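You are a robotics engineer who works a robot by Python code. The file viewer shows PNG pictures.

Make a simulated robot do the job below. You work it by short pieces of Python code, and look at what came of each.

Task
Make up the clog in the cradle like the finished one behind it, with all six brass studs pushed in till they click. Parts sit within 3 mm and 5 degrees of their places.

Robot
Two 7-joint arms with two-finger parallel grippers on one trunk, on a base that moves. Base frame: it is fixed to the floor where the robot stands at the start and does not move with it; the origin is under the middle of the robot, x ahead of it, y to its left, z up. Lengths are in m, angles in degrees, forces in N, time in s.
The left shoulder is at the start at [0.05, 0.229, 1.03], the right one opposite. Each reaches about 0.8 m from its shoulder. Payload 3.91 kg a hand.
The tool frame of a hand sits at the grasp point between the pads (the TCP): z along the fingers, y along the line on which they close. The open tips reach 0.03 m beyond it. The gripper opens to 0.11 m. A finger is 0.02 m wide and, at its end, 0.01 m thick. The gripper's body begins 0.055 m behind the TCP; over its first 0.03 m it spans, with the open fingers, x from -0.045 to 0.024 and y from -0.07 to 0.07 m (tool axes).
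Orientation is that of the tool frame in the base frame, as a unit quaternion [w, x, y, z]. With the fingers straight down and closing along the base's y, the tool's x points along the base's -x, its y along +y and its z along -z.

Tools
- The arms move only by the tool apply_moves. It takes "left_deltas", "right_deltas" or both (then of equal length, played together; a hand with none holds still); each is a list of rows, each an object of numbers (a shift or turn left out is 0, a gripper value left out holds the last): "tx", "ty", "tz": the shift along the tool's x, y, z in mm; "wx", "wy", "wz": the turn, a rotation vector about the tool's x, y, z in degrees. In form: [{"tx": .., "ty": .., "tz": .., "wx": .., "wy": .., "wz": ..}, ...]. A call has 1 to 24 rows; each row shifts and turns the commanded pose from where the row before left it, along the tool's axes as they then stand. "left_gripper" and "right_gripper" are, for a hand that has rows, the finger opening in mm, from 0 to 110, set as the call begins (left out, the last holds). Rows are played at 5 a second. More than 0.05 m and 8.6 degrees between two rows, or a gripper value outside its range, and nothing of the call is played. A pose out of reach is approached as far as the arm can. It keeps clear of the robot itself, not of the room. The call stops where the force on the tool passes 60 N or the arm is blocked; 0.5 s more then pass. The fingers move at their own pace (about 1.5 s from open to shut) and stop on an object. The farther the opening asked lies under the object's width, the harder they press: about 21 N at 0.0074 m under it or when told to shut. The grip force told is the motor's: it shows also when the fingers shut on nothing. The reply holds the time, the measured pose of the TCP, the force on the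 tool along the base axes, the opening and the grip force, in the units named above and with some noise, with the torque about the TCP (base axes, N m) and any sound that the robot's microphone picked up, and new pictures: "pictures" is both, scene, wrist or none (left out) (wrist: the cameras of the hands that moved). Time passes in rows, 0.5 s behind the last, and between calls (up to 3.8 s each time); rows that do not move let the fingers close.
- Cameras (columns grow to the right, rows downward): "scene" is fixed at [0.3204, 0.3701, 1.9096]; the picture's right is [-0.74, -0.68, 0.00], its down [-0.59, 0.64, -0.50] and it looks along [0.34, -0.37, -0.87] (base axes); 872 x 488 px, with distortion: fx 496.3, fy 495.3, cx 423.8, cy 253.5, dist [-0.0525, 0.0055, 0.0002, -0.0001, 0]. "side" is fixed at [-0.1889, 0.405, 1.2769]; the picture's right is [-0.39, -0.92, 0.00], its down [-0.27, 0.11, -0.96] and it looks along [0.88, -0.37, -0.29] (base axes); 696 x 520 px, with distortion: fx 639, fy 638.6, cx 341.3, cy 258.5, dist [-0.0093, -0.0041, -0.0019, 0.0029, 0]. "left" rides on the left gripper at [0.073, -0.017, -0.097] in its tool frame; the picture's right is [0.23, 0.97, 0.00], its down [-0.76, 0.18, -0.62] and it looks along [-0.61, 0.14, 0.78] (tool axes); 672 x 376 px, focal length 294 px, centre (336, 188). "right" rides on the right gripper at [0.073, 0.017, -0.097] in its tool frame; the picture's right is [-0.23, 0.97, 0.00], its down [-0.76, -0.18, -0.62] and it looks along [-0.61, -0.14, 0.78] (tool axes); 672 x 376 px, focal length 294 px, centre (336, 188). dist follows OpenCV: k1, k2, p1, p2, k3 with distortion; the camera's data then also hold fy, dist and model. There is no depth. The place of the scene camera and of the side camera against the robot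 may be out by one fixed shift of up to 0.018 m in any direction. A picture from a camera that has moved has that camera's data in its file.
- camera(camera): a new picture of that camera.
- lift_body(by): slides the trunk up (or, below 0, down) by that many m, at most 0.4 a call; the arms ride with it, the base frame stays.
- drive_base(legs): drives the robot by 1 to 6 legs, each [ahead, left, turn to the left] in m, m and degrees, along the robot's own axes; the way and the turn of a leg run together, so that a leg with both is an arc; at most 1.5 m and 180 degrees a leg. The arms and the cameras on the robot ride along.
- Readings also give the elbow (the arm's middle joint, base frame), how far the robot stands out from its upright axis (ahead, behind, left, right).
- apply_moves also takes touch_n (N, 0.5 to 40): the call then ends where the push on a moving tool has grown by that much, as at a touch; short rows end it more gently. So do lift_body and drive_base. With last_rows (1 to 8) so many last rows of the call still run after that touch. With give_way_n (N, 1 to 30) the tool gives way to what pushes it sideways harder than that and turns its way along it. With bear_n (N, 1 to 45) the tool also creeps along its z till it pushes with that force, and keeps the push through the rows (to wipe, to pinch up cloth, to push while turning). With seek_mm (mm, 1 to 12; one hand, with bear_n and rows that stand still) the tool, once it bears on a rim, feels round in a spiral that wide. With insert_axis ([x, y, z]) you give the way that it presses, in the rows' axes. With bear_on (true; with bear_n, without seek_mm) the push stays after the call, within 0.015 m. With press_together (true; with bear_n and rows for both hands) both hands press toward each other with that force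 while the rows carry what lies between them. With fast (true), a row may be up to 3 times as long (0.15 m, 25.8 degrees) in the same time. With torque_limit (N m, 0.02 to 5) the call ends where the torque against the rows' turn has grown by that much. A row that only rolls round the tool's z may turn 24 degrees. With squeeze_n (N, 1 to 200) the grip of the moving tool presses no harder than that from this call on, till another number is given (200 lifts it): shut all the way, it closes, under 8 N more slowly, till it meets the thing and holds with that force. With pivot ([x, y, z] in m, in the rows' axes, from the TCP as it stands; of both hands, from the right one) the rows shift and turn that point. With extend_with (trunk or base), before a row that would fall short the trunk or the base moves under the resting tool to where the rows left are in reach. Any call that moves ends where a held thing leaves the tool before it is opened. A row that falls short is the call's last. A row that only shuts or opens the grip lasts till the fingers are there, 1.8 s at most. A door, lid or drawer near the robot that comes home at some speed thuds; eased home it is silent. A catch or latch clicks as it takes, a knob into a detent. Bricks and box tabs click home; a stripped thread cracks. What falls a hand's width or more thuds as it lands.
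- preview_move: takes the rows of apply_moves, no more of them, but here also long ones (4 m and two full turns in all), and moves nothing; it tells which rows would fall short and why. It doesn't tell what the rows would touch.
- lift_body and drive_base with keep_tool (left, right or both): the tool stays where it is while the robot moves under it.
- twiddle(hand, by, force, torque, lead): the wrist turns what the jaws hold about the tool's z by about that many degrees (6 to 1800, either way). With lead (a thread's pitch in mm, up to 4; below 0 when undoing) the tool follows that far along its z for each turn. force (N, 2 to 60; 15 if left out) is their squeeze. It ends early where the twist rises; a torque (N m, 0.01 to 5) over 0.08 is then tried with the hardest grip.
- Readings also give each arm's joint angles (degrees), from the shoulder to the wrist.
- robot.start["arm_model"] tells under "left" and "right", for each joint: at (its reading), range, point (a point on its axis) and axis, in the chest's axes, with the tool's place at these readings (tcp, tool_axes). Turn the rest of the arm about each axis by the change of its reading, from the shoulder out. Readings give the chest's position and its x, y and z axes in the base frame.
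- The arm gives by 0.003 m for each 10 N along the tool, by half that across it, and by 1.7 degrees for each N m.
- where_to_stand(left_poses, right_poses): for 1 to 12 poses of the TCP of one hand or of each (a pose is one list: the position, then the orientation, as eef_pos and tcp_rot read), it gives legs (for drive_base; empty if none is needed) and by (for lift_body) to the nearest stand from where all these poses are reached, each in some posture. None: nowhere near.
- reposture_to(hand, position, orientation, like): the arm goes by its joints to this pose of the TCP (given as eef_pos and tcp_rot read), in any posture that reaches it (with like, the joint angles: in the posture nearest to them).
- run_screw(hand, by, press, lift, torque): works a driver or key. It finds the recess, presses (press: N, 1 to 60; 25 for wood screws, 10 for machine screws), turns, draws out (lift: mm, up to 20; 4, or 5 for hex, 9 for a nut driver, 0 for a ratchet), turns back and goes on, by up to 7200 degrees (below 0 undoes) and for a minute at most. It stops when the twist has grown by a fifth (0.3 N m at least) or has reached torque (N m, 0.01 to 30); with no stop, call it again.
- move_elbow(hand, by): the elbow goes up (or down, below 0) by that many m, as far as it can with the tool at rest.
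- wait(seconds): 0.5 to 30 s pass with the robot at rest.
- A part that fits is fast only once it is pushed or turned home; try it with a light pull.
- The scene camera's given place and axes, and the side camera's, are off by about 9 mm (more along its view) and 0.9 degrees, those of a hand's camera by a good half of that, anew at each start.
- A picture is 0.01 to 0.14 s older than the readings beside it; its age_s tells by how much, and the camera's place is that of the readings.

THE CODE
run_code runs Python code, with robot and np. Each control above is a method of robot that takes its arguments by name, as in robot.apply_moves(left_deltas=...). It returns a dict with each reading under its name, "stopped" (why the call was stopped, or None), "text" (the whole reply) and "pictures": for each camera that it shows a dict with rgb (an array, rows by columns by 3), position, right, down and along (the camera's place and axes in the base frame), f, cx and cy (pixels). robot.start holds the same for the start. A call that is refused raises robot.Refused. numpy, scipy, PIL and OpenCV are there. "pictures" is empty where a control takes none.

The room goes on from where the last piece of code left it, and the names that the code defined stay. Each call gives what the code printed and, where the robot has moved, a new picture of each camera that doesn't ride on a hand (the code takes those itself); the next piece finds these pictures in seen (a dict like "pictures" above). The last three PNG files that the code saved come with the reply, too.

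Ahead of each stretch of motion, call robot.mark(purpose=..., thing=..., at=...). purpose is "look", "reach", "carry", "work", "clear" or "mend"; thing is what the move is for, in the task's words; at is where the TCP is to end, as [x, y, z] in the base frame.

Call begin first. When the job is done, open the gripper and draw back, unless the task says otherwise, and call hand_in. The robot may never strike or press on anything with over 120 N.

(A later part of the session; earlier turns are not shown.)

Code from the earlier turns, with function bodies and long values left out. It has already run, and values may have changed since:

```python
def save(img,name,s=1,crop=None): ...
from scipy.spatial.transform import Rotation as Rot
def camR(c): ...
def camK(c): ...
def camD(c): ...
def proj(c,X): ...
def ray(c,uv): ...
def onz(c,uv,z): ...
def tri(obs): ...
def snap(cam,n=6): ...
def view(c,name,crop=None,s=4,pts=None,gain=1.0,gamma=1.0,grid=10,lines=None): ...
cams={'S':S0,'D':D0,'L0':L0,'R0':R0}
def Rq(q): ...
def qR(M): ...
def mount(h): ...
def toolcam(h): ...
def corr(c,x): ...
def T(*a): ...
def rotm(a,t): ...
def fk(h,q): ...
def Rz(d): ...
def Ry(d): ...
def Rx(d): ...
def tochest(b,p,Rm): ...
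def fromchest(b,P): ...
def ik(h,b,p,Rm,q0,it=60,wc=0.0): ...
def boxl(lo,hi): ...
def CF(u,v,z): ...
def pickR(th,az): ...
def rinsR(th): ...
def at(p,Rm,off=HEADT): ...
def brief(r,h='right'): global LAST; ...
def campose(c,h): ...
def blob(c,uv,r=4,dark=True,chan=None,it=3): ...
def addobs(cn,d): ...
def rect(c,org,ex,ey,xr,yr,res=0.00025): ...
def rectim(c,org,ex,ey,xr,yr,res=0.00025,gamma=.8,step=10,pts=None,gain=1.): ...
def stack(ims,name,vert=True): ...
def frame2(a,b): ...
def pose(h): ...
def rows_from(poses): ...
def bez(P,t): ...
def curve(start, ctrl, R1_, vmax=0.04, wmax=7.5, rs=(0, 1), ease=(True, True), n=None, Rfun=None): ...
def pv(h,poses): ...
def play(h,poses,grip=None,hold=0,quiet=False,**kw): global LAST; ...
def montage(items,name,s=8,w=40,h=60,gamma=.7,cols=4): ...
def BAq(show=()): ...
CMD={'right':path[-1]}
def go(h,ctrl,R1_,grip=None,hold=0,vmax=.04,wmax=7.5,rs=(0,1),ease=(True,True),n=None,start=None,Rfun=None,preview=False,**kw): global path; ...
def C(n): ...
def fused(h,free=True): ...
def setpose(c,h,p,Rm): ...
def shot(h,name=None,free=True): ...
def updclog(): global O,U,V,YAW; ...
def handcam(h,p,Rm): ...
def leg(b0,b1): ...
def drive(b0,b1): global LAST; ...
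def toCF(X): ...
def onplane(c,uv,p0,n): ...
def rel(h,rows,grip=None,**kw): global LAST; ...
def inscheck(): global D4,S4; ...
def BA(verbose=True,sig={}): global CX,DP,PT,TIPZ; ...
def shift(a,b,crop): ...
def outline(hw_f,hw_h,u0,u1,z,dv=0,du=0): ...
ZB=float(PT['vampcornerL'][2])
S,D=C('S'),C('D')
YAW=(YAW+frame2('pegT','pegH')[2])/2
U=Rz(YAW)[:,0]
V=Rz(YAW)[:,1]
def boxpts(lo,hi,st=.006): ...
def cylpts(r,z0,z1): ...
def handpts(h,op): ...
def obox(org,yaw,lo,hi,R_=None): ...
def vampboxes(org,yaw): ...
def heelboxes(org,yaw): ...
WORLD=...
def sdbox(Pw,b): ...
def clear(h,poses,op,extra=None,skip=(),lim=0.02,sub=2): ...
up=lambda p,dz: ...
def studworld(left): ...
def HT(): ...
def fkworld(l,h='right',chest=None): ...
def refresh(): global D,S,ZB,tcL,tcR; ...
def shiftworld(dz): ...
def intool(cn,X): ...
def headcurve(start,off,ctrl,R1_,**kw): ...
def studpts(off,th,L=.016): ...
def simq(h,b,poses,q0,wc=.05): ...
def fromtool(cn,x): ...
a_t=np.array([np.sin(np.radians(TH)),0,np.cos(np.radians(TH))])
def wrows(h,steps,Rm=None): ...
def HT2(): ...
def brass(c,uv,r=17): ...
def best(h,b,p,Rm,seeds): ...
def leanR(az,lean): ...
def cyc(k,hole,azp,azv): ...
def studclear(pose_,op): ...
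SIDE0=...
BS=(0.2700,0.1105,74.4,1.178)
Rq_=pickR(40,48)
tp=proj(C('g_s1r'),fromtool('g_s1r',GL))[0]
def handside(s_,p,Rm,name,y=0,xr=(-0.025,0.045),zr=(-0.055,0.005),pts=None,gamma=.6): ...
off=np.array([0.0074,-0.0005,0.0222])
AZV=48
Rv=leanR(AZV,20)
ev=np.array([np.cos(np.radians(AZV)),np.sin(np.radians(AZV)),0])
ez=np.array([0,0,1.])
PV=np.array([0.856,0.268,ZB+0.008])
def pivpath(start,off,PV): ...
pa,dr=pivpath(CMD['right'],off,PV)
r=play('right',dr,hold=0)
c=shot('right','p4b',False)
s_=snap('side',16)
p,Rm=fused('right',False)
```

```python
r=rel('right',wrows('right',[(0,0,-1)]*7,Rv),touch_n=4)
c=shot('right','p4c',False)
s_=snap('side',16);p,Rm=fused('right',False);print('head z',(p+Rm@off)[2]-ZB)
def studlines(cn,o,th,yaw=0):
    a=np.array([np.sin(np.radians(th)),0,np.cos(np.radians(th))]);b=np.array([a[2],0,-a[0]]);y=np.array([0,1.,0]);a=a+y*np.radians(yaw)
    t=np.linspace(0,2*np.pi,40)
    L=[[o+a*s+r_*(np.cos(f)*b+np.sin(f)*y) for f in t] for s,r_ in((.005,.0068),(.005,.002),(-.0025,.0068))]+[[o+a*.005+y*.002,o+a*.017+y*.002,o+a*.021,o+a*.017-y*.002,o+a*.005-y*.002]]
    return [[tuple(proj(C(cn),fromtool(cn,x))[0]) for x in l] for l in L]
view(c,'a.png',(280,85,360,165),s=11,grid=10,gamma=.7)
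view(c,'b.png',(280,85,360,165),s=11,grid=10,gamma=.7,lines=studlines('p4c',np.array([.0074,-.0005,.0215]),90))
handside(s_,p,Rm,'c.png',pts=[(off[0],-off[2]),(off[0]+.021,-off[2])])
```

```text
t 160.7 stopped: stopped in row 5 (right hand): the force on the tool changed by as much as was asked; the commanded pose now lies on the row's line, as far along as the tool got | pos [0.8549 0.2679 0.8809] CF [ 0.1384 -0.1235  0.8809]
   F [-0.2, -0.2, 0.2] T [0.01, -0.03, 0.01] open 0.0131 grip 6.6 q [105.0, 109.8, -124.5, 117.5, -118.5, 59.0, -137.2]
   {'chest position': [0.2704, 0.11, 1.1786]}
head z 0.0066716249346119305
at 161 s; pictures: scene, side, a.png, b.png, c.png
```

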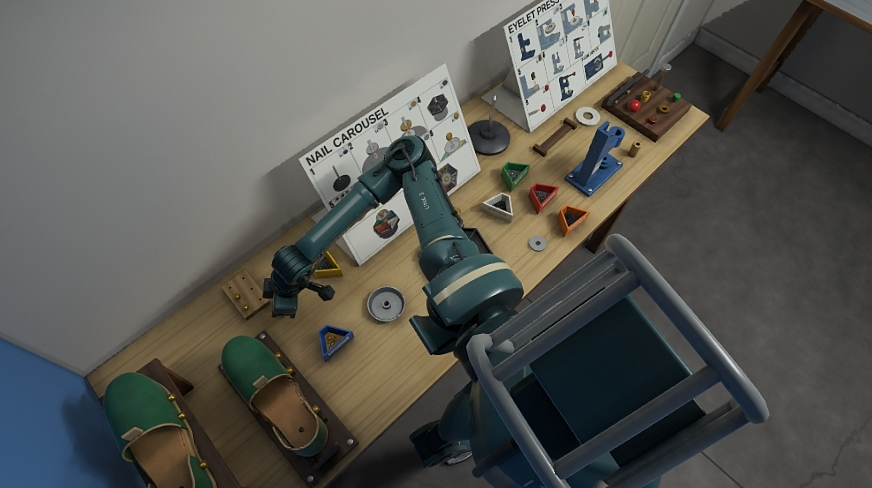

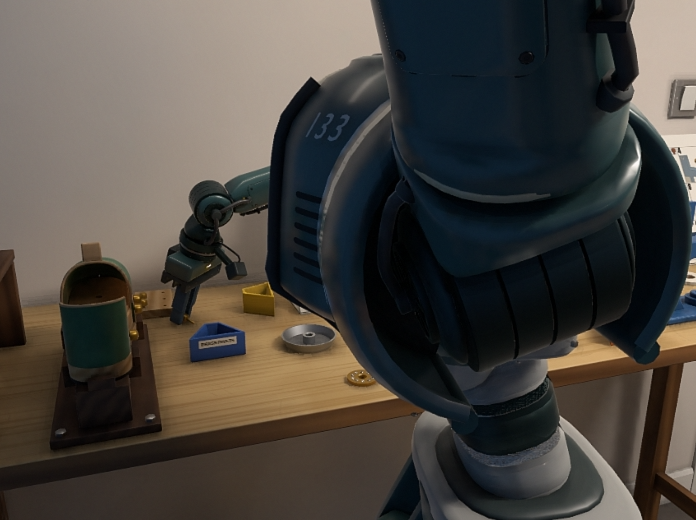

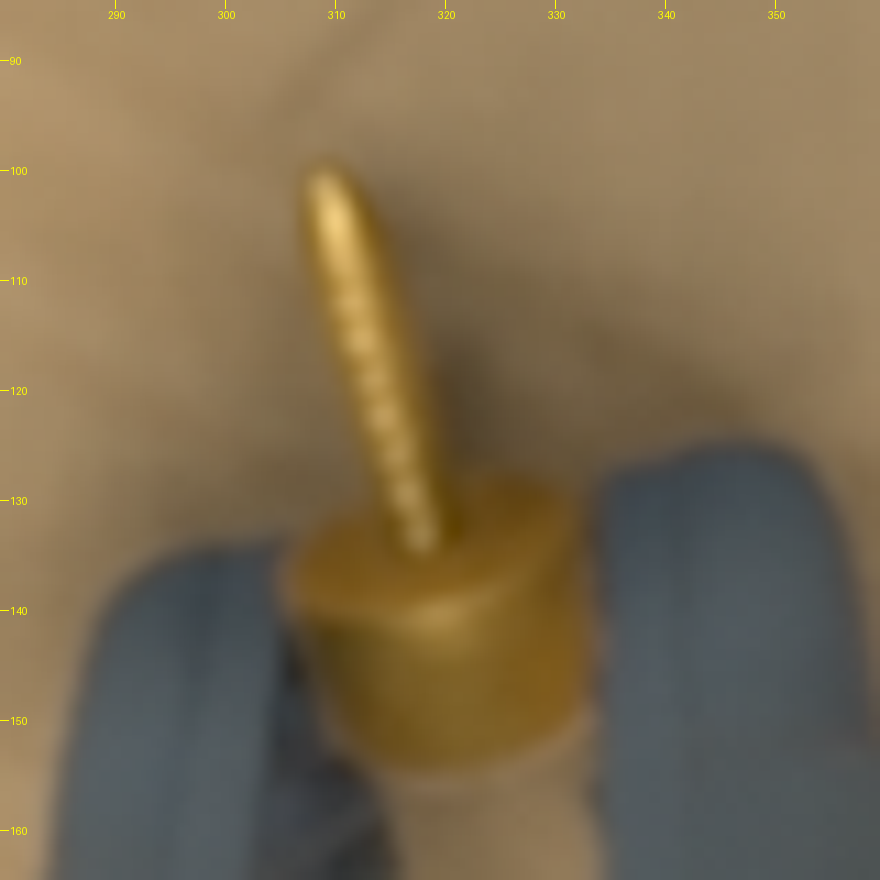

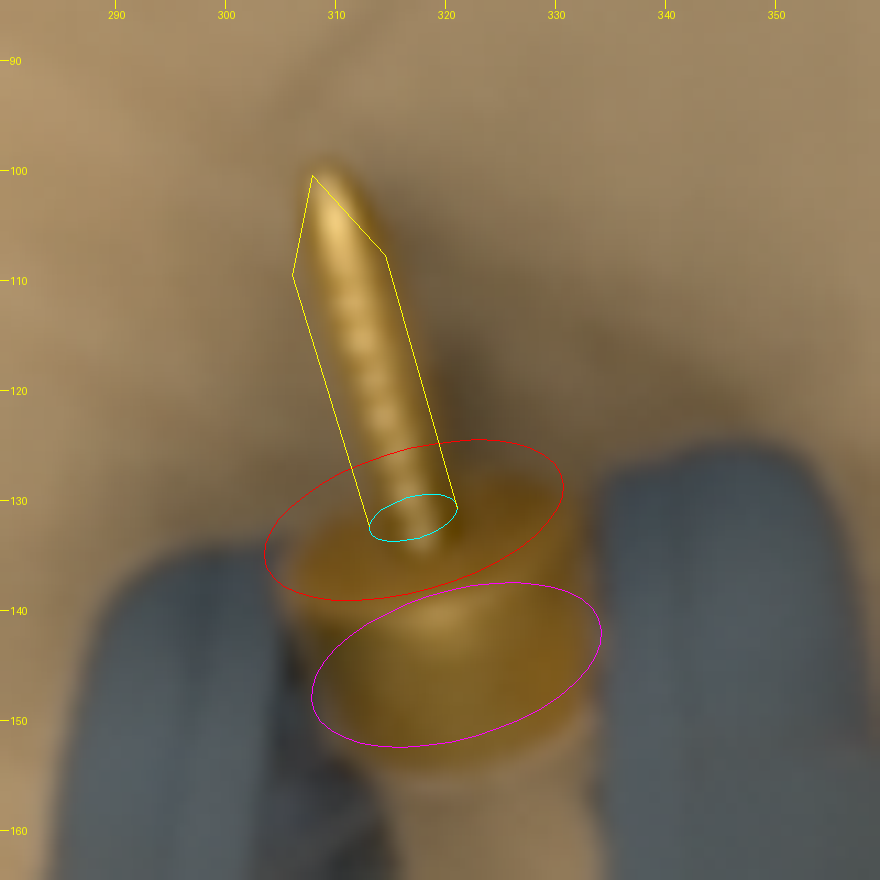

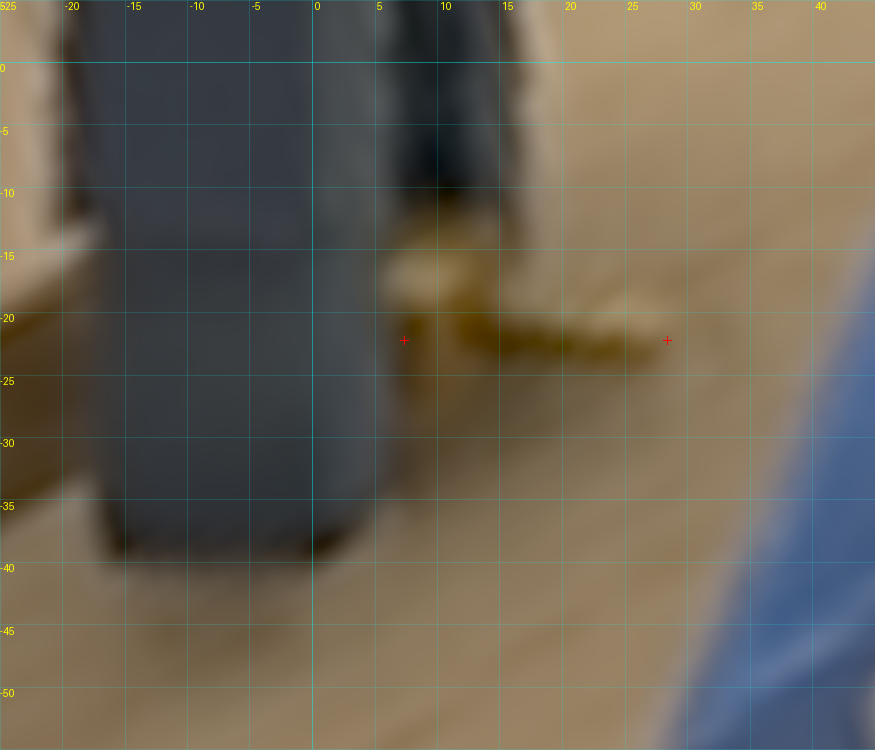

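```python
off=np.array([0.0066,-0.0002,0.0215])
CMD['right']=(fused('right',False)[0],Rv)
h0=CMD['right'][0]+Rv@off
Rv2=leanR(AZV,26.5)
pa=headcurve(CMD['right'],off,[h0-ez*0.0012],Rv2,n=4,ease=(True,True))
r=play('right',pa);CMD['right']=pa[-1]
c=shot('right','p4d',False)
s_=snap('side',16);p,Rm=fused('right',False);print('head z',(p+Rm@off)[2]-ZB)
view(c,'a.png',(280,85,360,165),s=11,grid=10,gamma=.7)
view(c,'b.png',(280,85,360,165),s=11,grid=10,gamma=.7,lines=studlines('p4d',np.array([.0062,.0002,.0215]),90))
handside(s_,p,Rm,'c.png',pts=[(off[0],-off[2]),(off[0]+.021,-off[2])])
```

```text
t 161.8 stopped: None | pos [0.8528 0.2661 0.882 ] err mm [-0.5  0.1  2.6] rot err [ 0.28 -0.14  0.13]
   F [1.1, -0.7, 2.2] T [0.01, -0.07, 0.02] open 0.0131 grip 6.0 q [104.4, 113.5, -126.1, 121.2, -127.4, 53.7, -133.0] elbow [0.7561, -0.0829, 1.1402]
   {"right joints allow a turn about the tool's z of": [330.0, -40.0], 'chest position': [0.2705, 0.11, 1.1787]}
head z 0.00857902569828528
at 162 s; pictures: scene, side, a.png, b.png, c.png
```

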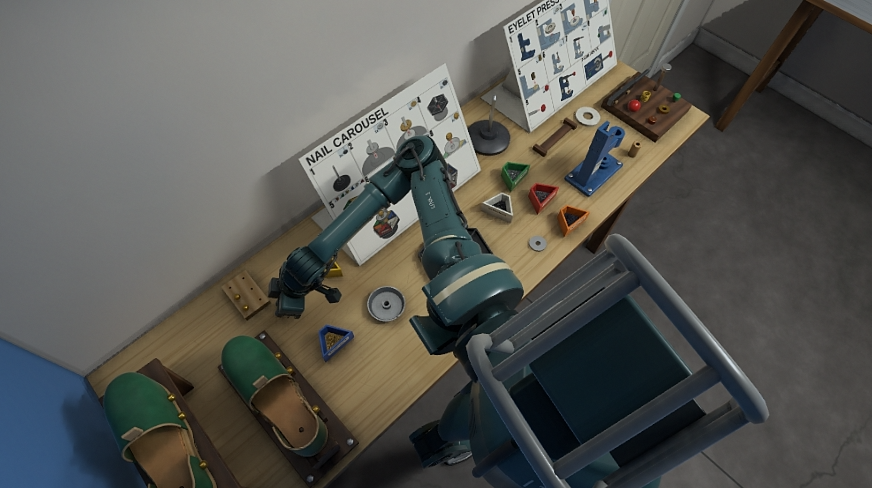

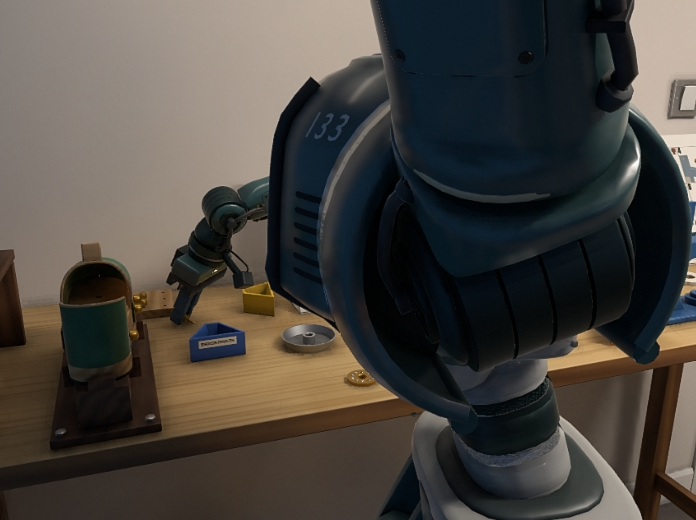

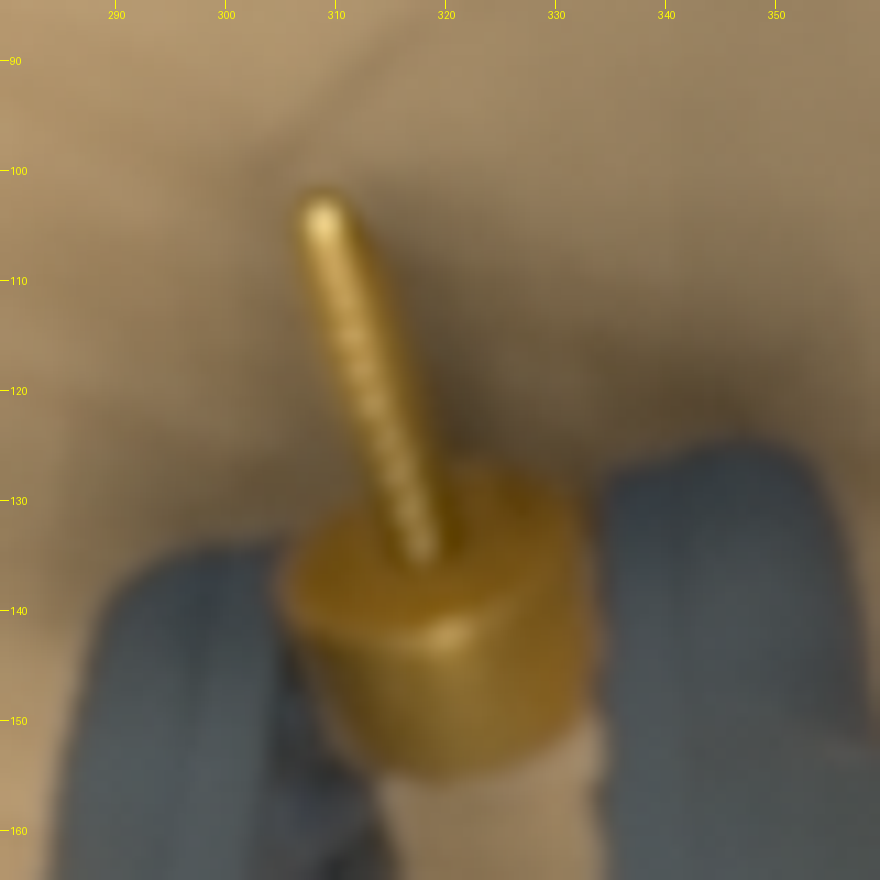

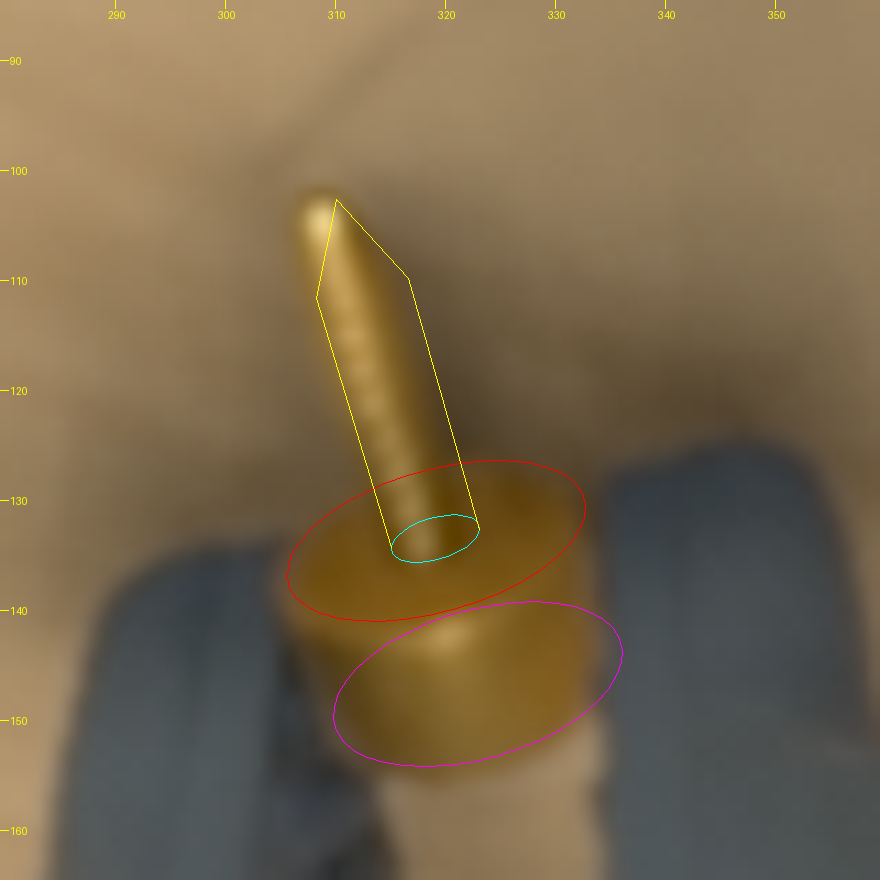

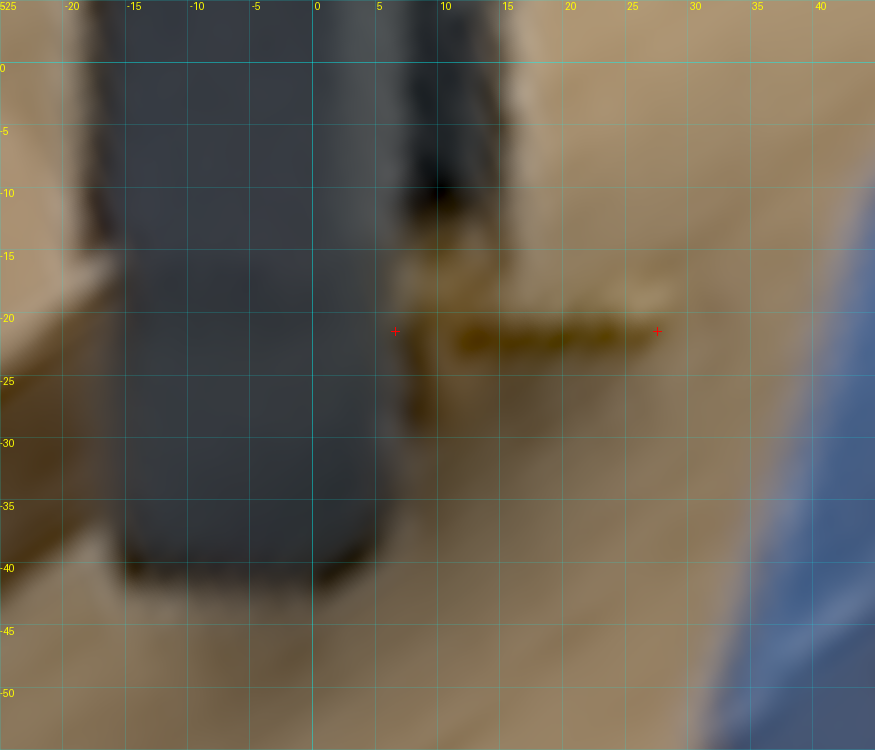

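```python
off=np.array([0.0058,-0.0003,0.0214]);THs=92
WORLD['in']=[obox(CF(uu,vv,.9437),YAW,(-.007,-.006,-.007),(.007,.006,.007)) for uu,vv in((.0197,-.05),(-.0204,-.05),(-.1147,-.041))]
WORLD['mstud']=[obox(CF(uu,vv,1.0315),YAW,(-.007,-.0055,-.007),(.007,.0055,.007)) for uu,vv in((0.0475,0.1327),(0.0079,0.1354),(-0.0853,0.1503))]
WORLD['model']=[WORLD['model'][0]]+WORLD['model'][3:] if len(WORLD['model'])>30 or True and abs(WORLD['model'][1][2][1]-0.127)<1e-6 else WORLD['model']
for uv in[(58.8,302),(68,362)]:print(toCF(onplane(D,uv,CF(-0.094 if uv[1]<330 else -0.14,0,0),U)) if 'onplane' in globals() else '')
def carryL(start,off,uu,vv,zz,lean,ctrl=None,rs=(0.04,.8)):
    h0=start[0]+start[1]@off
    ctrl=ctrl or [up(h0,.12),h0+np.array([-.01,.03,.27]),CF(uu+.06,vv+.03,1.15),CF(uu,vv,zz+.1)]
    return headcurve(start,off,ctrl+[CF(uu,vv,zz)],leanR(YAW+90,lean),vmax=.042,wmax=7,rs=rs,ease=(True,True))
CMD['right']=(fused('right',False)[0]-ez*0.001,Rv2)
uu=-0.1147;vv=0.038+0.007+0.021
path=carryL(CMD['right'],off,uu,vv,0.9437,2)
print(len(path)-1);print(np.round([toCF(p+R_@off) for p,R_ in path],3))
clear('right',path[1:],13,extra=studpts(off,92,.015),sub=3);pv('right',path)
o=simq('right',BS,path,LAST['right_joint angles']);print([np.round(x[0]).astype(int).tolist() for x in o[::2]])
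```

```text
[-0.094   0.0418  0.99  ]
[-0.14    0.0359  0.929 ]
16
[[ 0.139 -0.123  0.859]
 [ 0.139 -0.123  0.871]
 [ 0.138 -0.122  0.897]
 [ 0.135 -0.116  0.936]
 [ 0.127 -0.107  0.974]
 [ 0.114 -0.092  1.008]
 [ 0.096 -0.073  1.038]
 [ 0.073 -0.05   1.062]
 [ 0.046 -0.026  1.078]
 [ 0.016 -0.001  1.086]
 [-0.016  0.023  1.085]
 [-0.048  0.043  1.074]
 [-0.077  0.058  1.051]
 [-0.099  0.066  1.019]
 [-0.111  0.067  0.981]
 [-0.114  0.066  0.956]
 [-0.115  0.066  0.944]]
clearance mm (row): {'fing-bench': (np.float64(12.7), 0.0), 'fing-block': (np.float64(16.2), 0.0), 'load-bench': (np.float64(10.6), 0.0), 'load-heel': (np.float64(10.1), 15.0), 'load-sole': (np.float64(11.5), 15.0), 'body-heel': (np.float64(16.9), 15.0)}
16 rows; every row is in reach
[[100, 113, -123, 121, -127, 52, -132], [94, 114, -111, 124, -120, 56, -135], [92, 111, -93, 125, -105, 71, -144], [93, 101, -80, 122, -95, 87, -146], [95, 85, -75, 116, -90, 99, -145], [98, 69, -77, 110, -86, 103, -143], [96, 58, -82, 106, -85, 100, -142], [91, 54, -88, 107, -90, 91, -138], [88, 54, -91, 108, -94, 86, -137]]
at 162 s; pictures: scene, side
```

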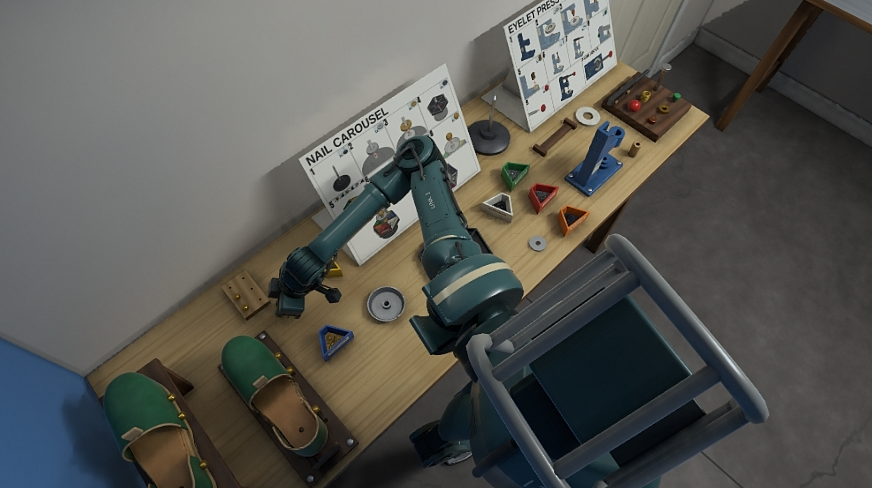

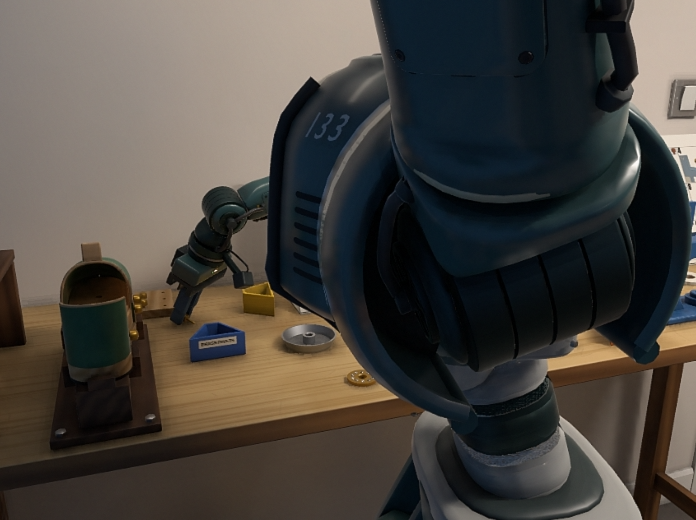

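```python
vv=0.069
h0=CMD['right'][0]+Rv2@off
path=headcurve(CMD['right'],off,[up(h0,.12),h0+np.array([-.01,.05,.26]),CF(uu+.07,vv+.045,1.13),CF(uu,vv+.002,.9437+.1),CF(uu,vv,.9437)],leanR(YAW+90,2),vmax=.038,wmax=7,rs=(0.04,.8),ease=(True,True))
print(np.round([toCF(p+R_@off) for p,R_ in path[6:]],3))
clear('right',path[1:],13,extra=studpts(off,92,.015),sub=3)
robot.mark(purpose='carry',thing='fourth brass stud, to the left hole of the heel piece',at=[round(float(x),4) for x in at(CF(uu,.043,.9437),leanR(YAW+90,2),off)])
r=play('right',path,grip=0,squeeze_n=200);CMD['right']=path[-1] if not r['stopped'] else pose('right')
c=shot('right','i4')
view(c,'a.png',s=1.8,grid=50,gamma=.8)
s_=snap('side',16)
im=rectim(dict(D,rgb=s_['rgb']),CF(uu,0,0),-V,[0,0,1],(-0.10,-0.02),(0.91,0.98),res=0.0001,step=5,gamma=.6);im.save('b.png')
view(s_,'c.png',(0,120,200,400),s=3.5,grid=20,gamma=.7)
```

```text
[[ 0.104 -0.071  1.023]
 [ 0.085 -0.05   1.045]
 [ 0.062 -0.027  1.062]
 [ 0.037 -0.003  1.073]
 [ 0.009  0.02   1.078]
 [-0.021  0.04   1.075]
 [-0.051  0.057  1.063]
 [-0.078  0.068  1.042]
 [-0.099  0.072  1.012]
 [-0.111  0.071  0.978]
 [-0.114  0.069  0.955]
 [-0.115  0.069  0.944]]
clearance mm (row): {'fing-bench': (np.float64(11.6), 0.0), 'fing-block': (np.float64(15.6), 0.0), 'load-bench': (np.float64(9.5), 0.0), 'load-heel': (np.float64(13.1), 16.0), 'load-sole': (np.float64(13.8), 16.0), 'body-model': (np.float64(17.7), 16.0), 'body-heel': (np.float64(18.9), 16.0)}
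t 165.6 stopped: None | pos [0.6148 0.4805 0.9635] err mm [-0.7 -1.6 -1.8] rot err [ 0.42 -0.04 -0.01]
   F [0.4, 0.1, -0.8] T [-0.02, 0.0, 0.0] open 0.0125 grip 20.3 q [96.4, 51.9, -102.6, 107.4, -90.1, 80.0, -137.0] elbow [0.7873, 0.2284, 1.1955]
   {"right joints allow a turn about the tool's z of": [310.0, -30.0], 'chest position': [0.2708, 0.111, 1.1764]}
at 166 s; pictures: scene, side, a.png, b.png, c.png
```

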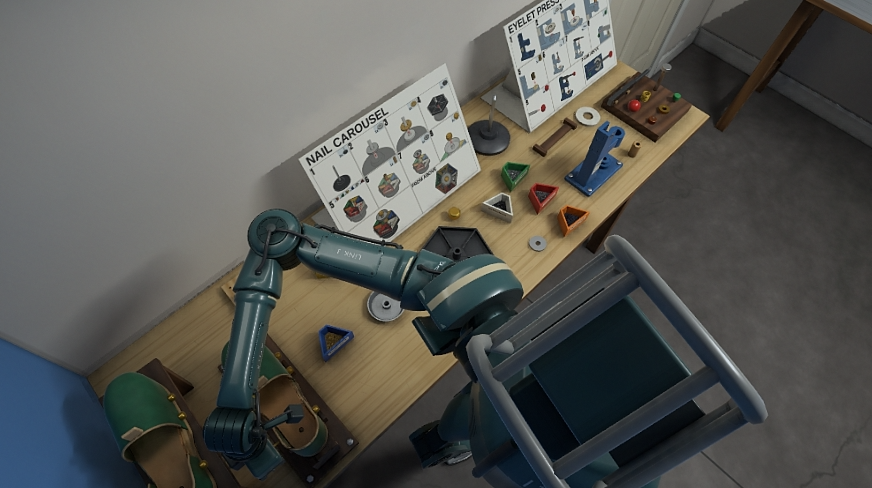

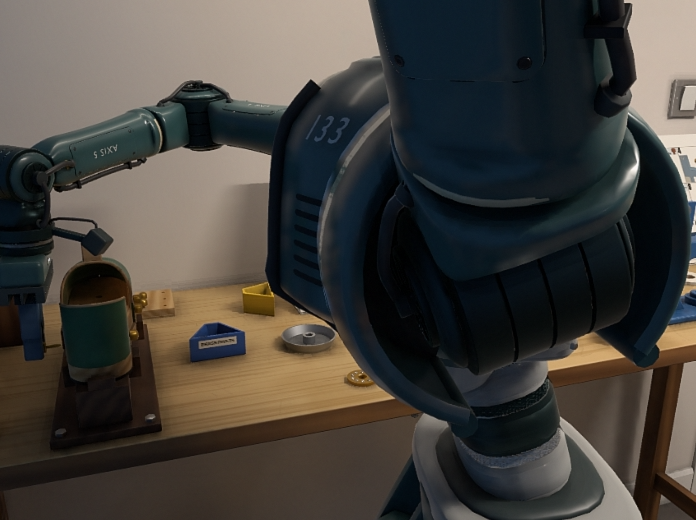

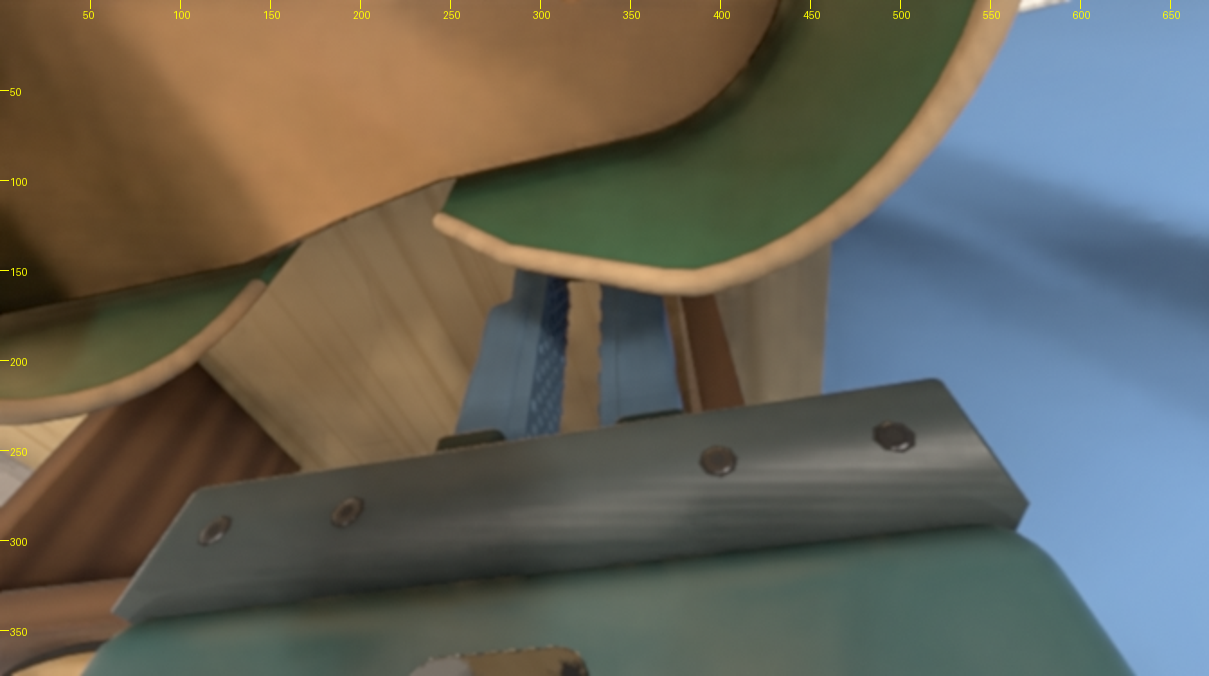

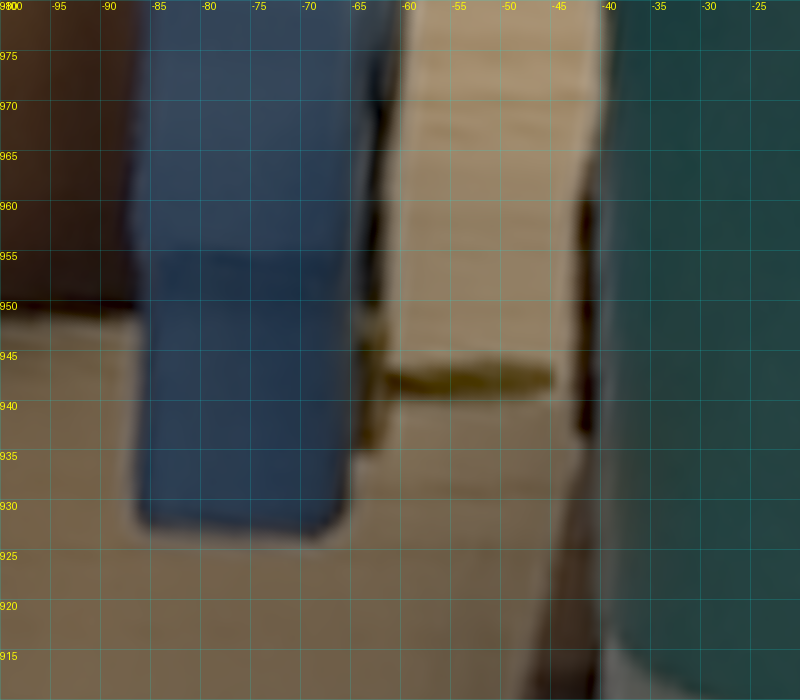

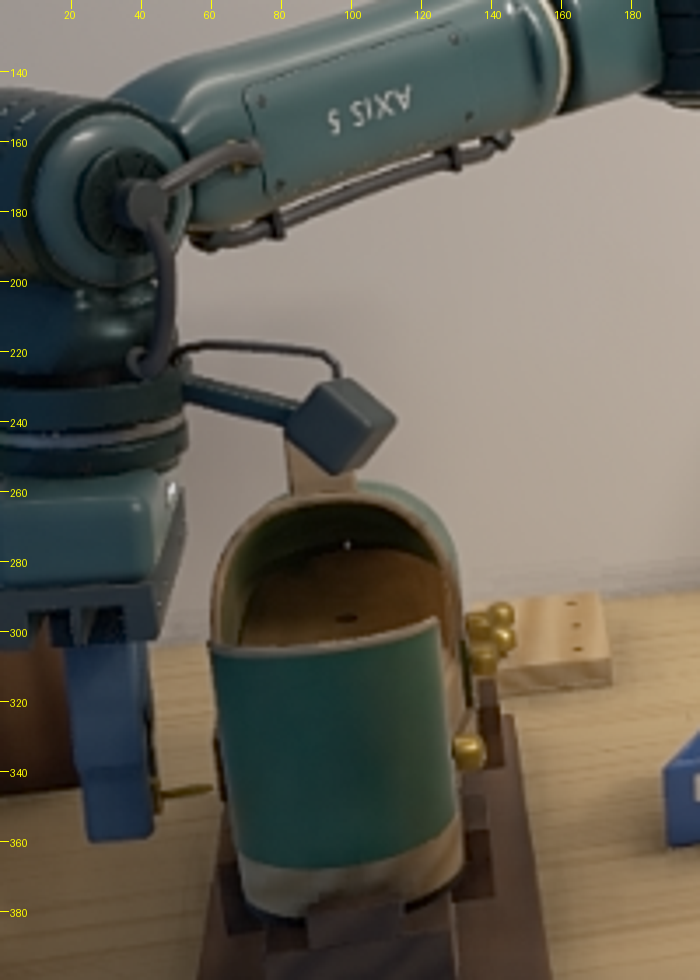

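```python
print('right heel stud (side cam)',toCF(onplane(D,(133.2,334.2),CF(-0.1147,0,0),U)))
im=rectim(dict(D,rgb=s_['rgb']),CF(uu,0,0),-V,[0,0,1],(-0.075,0.06),(0.925,0.96),res=0.0001,step=5,gamma=.6);im.save('a.png')
view(cams['i3'],'b.png',(300,10,500,100),s=6,grid=10,gamma=.8)
view(cams['i4'],'c.png',(110,80,310,180),s=6,grid=10,gamma=.8)
p,Rm=fused('right',False);print('head by arm',toCF(p+Rm@off),'tip',toCF(p+Rm@(off+0.021*np.array([np.sin(np.radians(92)),0,np.cos(np.radians(92))]))))
print(np.degrees(Rot.from_matrix(Rm@leanR(YAW+90,2).T).as_rotvec()))
```

```text
right heel stud (side cam) [-0.1147 -0.0414  0.9438]
head by arm [-0.1153  0.0672  0.9414] tip [-0.1153  0.0462  0.9413]
[ 0.3414 -0.0722  0.0314]
at 166 s; pictures: a.png, b.png, c.png
```

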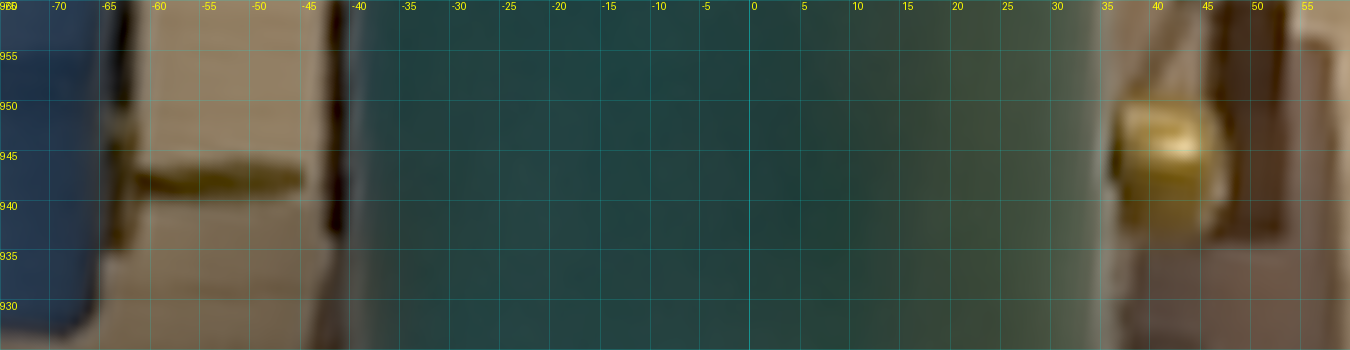

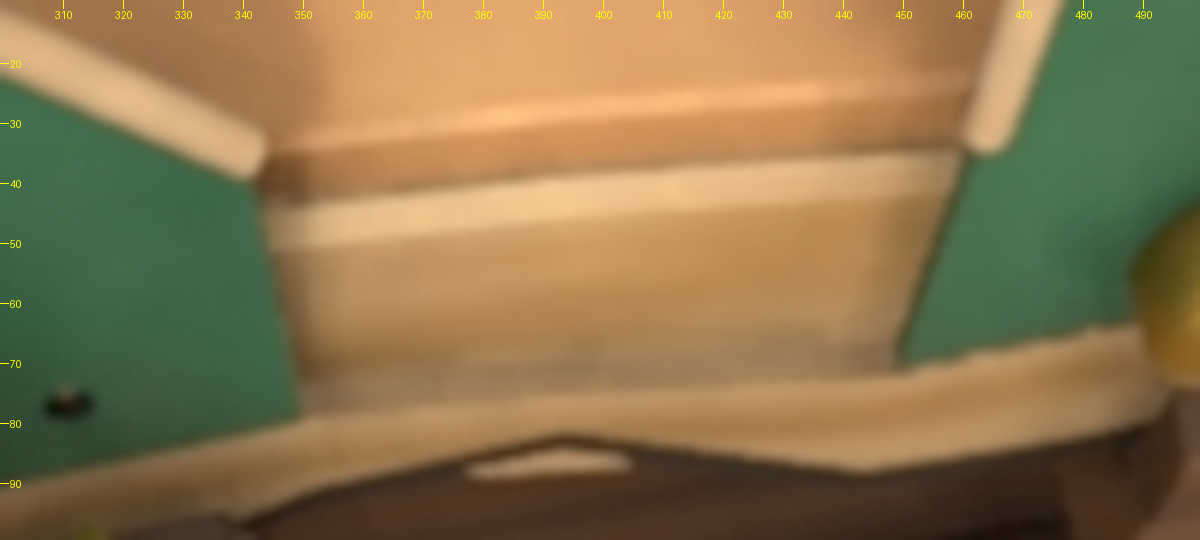

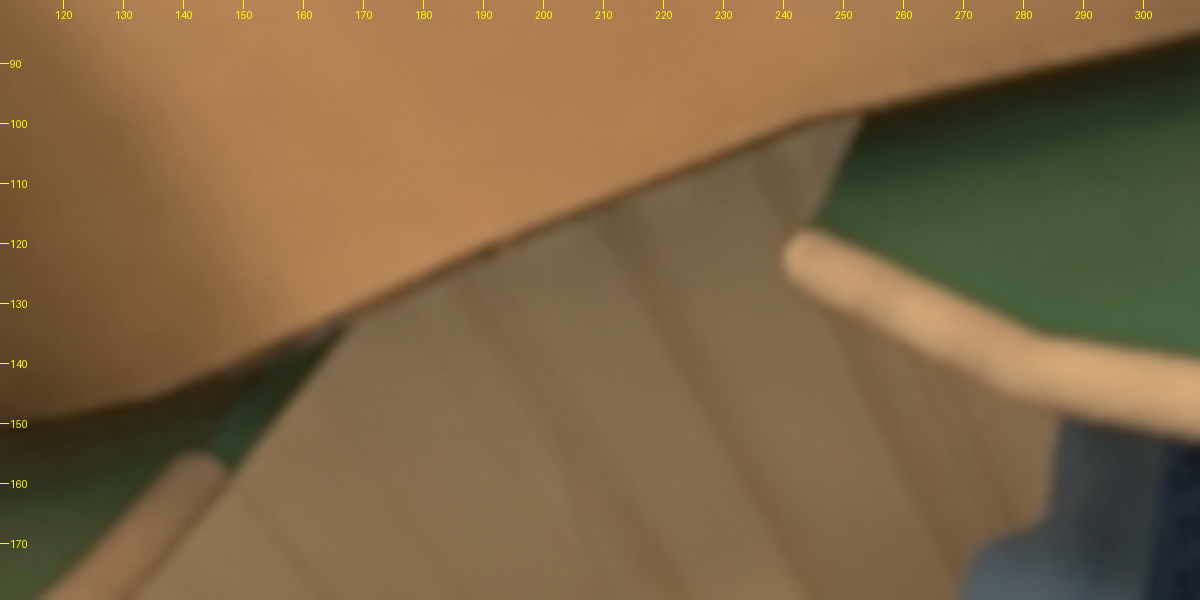

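```python
def onv(cn,uv,v): return toCF(onplane(C(cn),uv,CF(0,v,0),V))
for uv in[(349.5,79),(342.3,42)]:print('R heel edge',onv('i3',uv,-0.0363))
print('R hole',onv('i3',(310.8,76.7),-0.0363))
for uv in[(449.0,70),(460,38)]:print('R vamp edge',onv('i3',uv,-0.044),onv('i3',uv,-0.045))
for uv in[(253,99.5),(245,116.5)]:print('L heel edge',onv('i4',uv,0.035),onv('i4',uv,0.036))
for uv in[(167,134),(149,157.5)]:print('L vamp edge',onv('i4',uv,0.046),onv('i4',uv,0.047))
print('tip',toCF(fromtool('i4',off+np.array([.021,0,-.0007]))),'cam',toCF(C('i4')['position']))
# tip's sideways place in the hand, from the picture on the bench
for z in(0.0205,0.0215):
    cc=C('p4d');a0=intool('p4d',cc['position']);a1=intool('p4d',cc['position']+ray(cc,(308.8,102.2)));d=a1-a0;print(a0+d*(z-a0[2])/d[2])
    a1=intool('p4d',cc['position']+ray(cc,(319,134.8)));d=a1-a0;print('face',a0+d*(z-a0[2])/d[2])
```

```text
R heel edge [-0.095  -0.0363  0.9329]
R heel edge [-0.0946 -0.0363  0.9638]
R hole [-0.1147 -0.0363  0.9431]
R vamp edge [-0.0431 -0.044   0.9335] [-0.0436 -0.045   0.9353]
R vamp edge [-0.0434 -0.044   0.9585] [-0.044 -0.045  0.96 ]
L heel edge [-0.0953  0.035   0.9525] [-0.0943  0.036   0.9499]
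L heel edge [-0.0953  0.035   0.9671] [-0.0943  0.036   0.9648]
L vamp edge [-0.0443  0.046   0.9425] [-0.0426  0.047   0.9402]
L vamp edge [-0.0449  0.046   0.9621] [-0.0432  0.047   0.9602]
tip [-0.1151  0.0468  0.942 ] cam [-0.1385 -0.0088  1.067 ]
[ 0.0279 -0.0001  0.0205]
face [0.011  0.0002 0.0205]
[ 0.0275 -0.0003  0.0215]
face [ 0.0105 -0.      0.0215]
at 166 s; pictures: none, as the robot has not moved
```

```python
robot.mark(purpose='work',thing='fourth brass stud, push in till it clicks',at=[round(float(x),4) for x in at(CF(uu,.041,.9437),leanR(YAW+90,2),off)])
r=rel('right',wrows('right',[(0.3,-1.5,1.0),(0.2,-2,0.5),(0,-2,0),(0,-2,0)]+[(0,-2.5,0)]*6+[(0,-1.5,0)]*4+[(0,-1,0)]*8),touch_n=10)
c=shot('right','i4b',False)
s_=snap('side',16)
im=rectim(dict(D,rgb=s_['rgb']),CF(uu,0,0),-V,[0,0,1],(-0.075,0.06),(0.915,0.975),res=0.0001,step=5,gamma=.6);im.save('a.png')
```

```text
t 167.9 stopped: stopped in row 9 (right hand): the force on the tool changed by as much as was asked; the commanded pose now lies on the row's line, as far along as the tool got | pos [0.6149 0.469  0.9667] CF [-0.1147  0.0609  0.9667]
   F [0.2, 0.2, 0.3] T [0.02, -0.01, 0.0] open 0.0125 grip 20.9 q [96.8, 53.7, -103.0, 109.8, -90.3, 80.1, -136.3]
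   {'chest position': [0.27, 0.1109, 1.1802], 'heard': 'pop'}
at 168 s; pictures: scene, side, a.png
```

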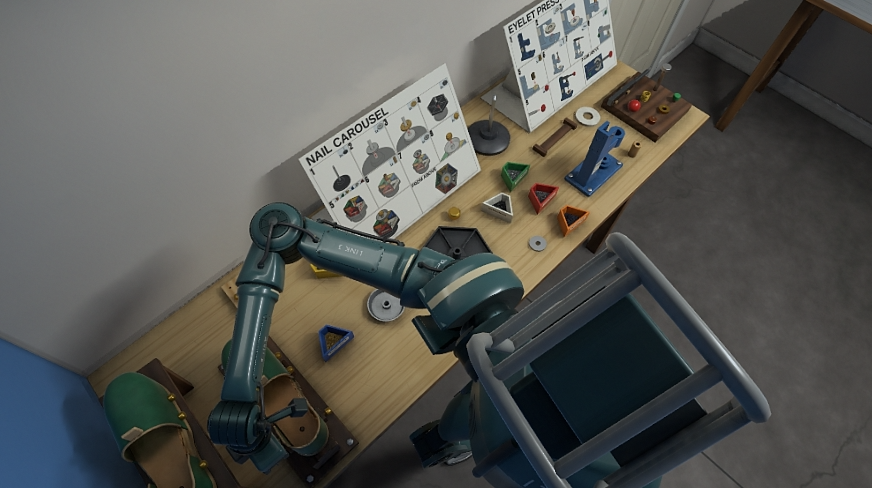

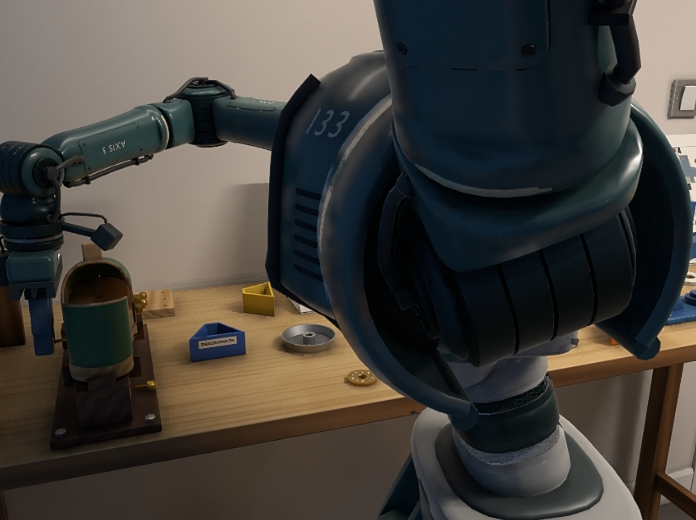

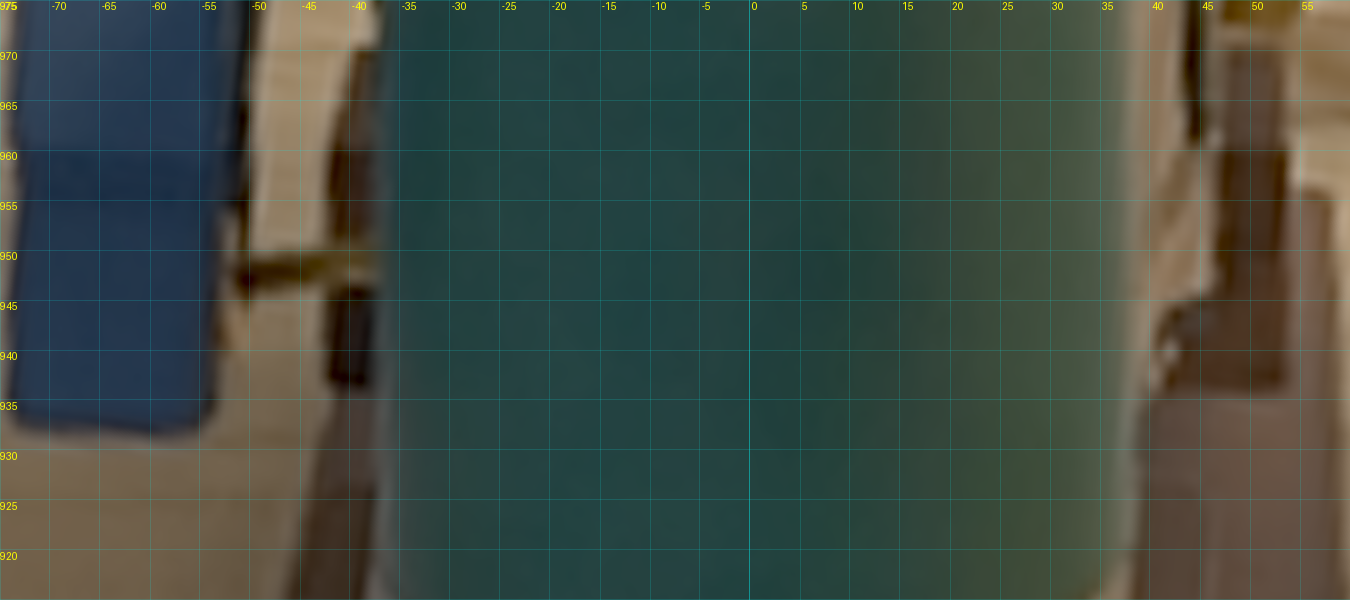

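```python
s1_=snap('side',16)
a=SIDE0['rgb'][230:420,40:200];b=s1_['rgb'][230:420,40:200]
view(np.hstack([a,b]),'a.png',s=4.5,grid=0,gamma=.7)
sc=snap('scene',12);view(sc,'b.png',(200,320,380,488),s=6,grid=10,gamma=.7)
a=cams['i4']['rgb'][:220,60:600];b=cams['i4b']['rgb'][:220,60:600]
view(np.vstack([a,b]),'c.png',s=2.4,grid=0,gamma=.8)
print(LAST['text'])
```

```text
clock: 167.9
left_eef_pos: [0.082, 0.5962, 1.3632]
left_tcp_rot: [0.001, -0.602, 0.798, 0.001]
left_force: [0.7, -0.1, -0.2]
left_torque: [0.02, -0.02, 0.0]
left_opening: 0.1101
left_finger_force: 0.1
left_joint angles: [-19.9, 145.9, 42.0, 67.9, 137.8, -112.6, 19.2]
left_elbow: [-0.0614, 0.3694, 1.4241]
right_eef_pos: [0.6147, 0.4694, 0.9663]
right_tcp_rot: [0.015, -0.683, 0.73, 0.011]
right_force: [0.2, 0.2, 0.3]
right_torque: [0.02, -0.01, 0.0]
right_opening: 0.0125
right_finger_force: 20.9
right_joint angles: [96.8, 53.7, -103.0, 109.8, -90.3, 80.1, -136.3]
right_elbow: [0.7883, 0.2188, 1.2027]
right joints allow a turn about the tool's z of: [300.0, -30.0]
trunk travel left (down, up): [-0.401, 0.102]
robot x, y, heading: [0.2728, 0.1119, 74.4]
stands out: [0.485, 0.295, 0.463, 0.534]
chest position: [0.27, 0.1109, 1.1802]
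chest axes: [[0.2761, 0.9611, -0.0001], [-0.9611, 0.2761, 0.0], [0.0, 0.0001, 1.0]]
heard: pop
stopped in row 9 (right hand): the force on the tool changed by as much as was asked; the commanded pose now lies on the row's line, as far along as the tool got
at 168 s; pictures: a.png, b.png, c.png
```

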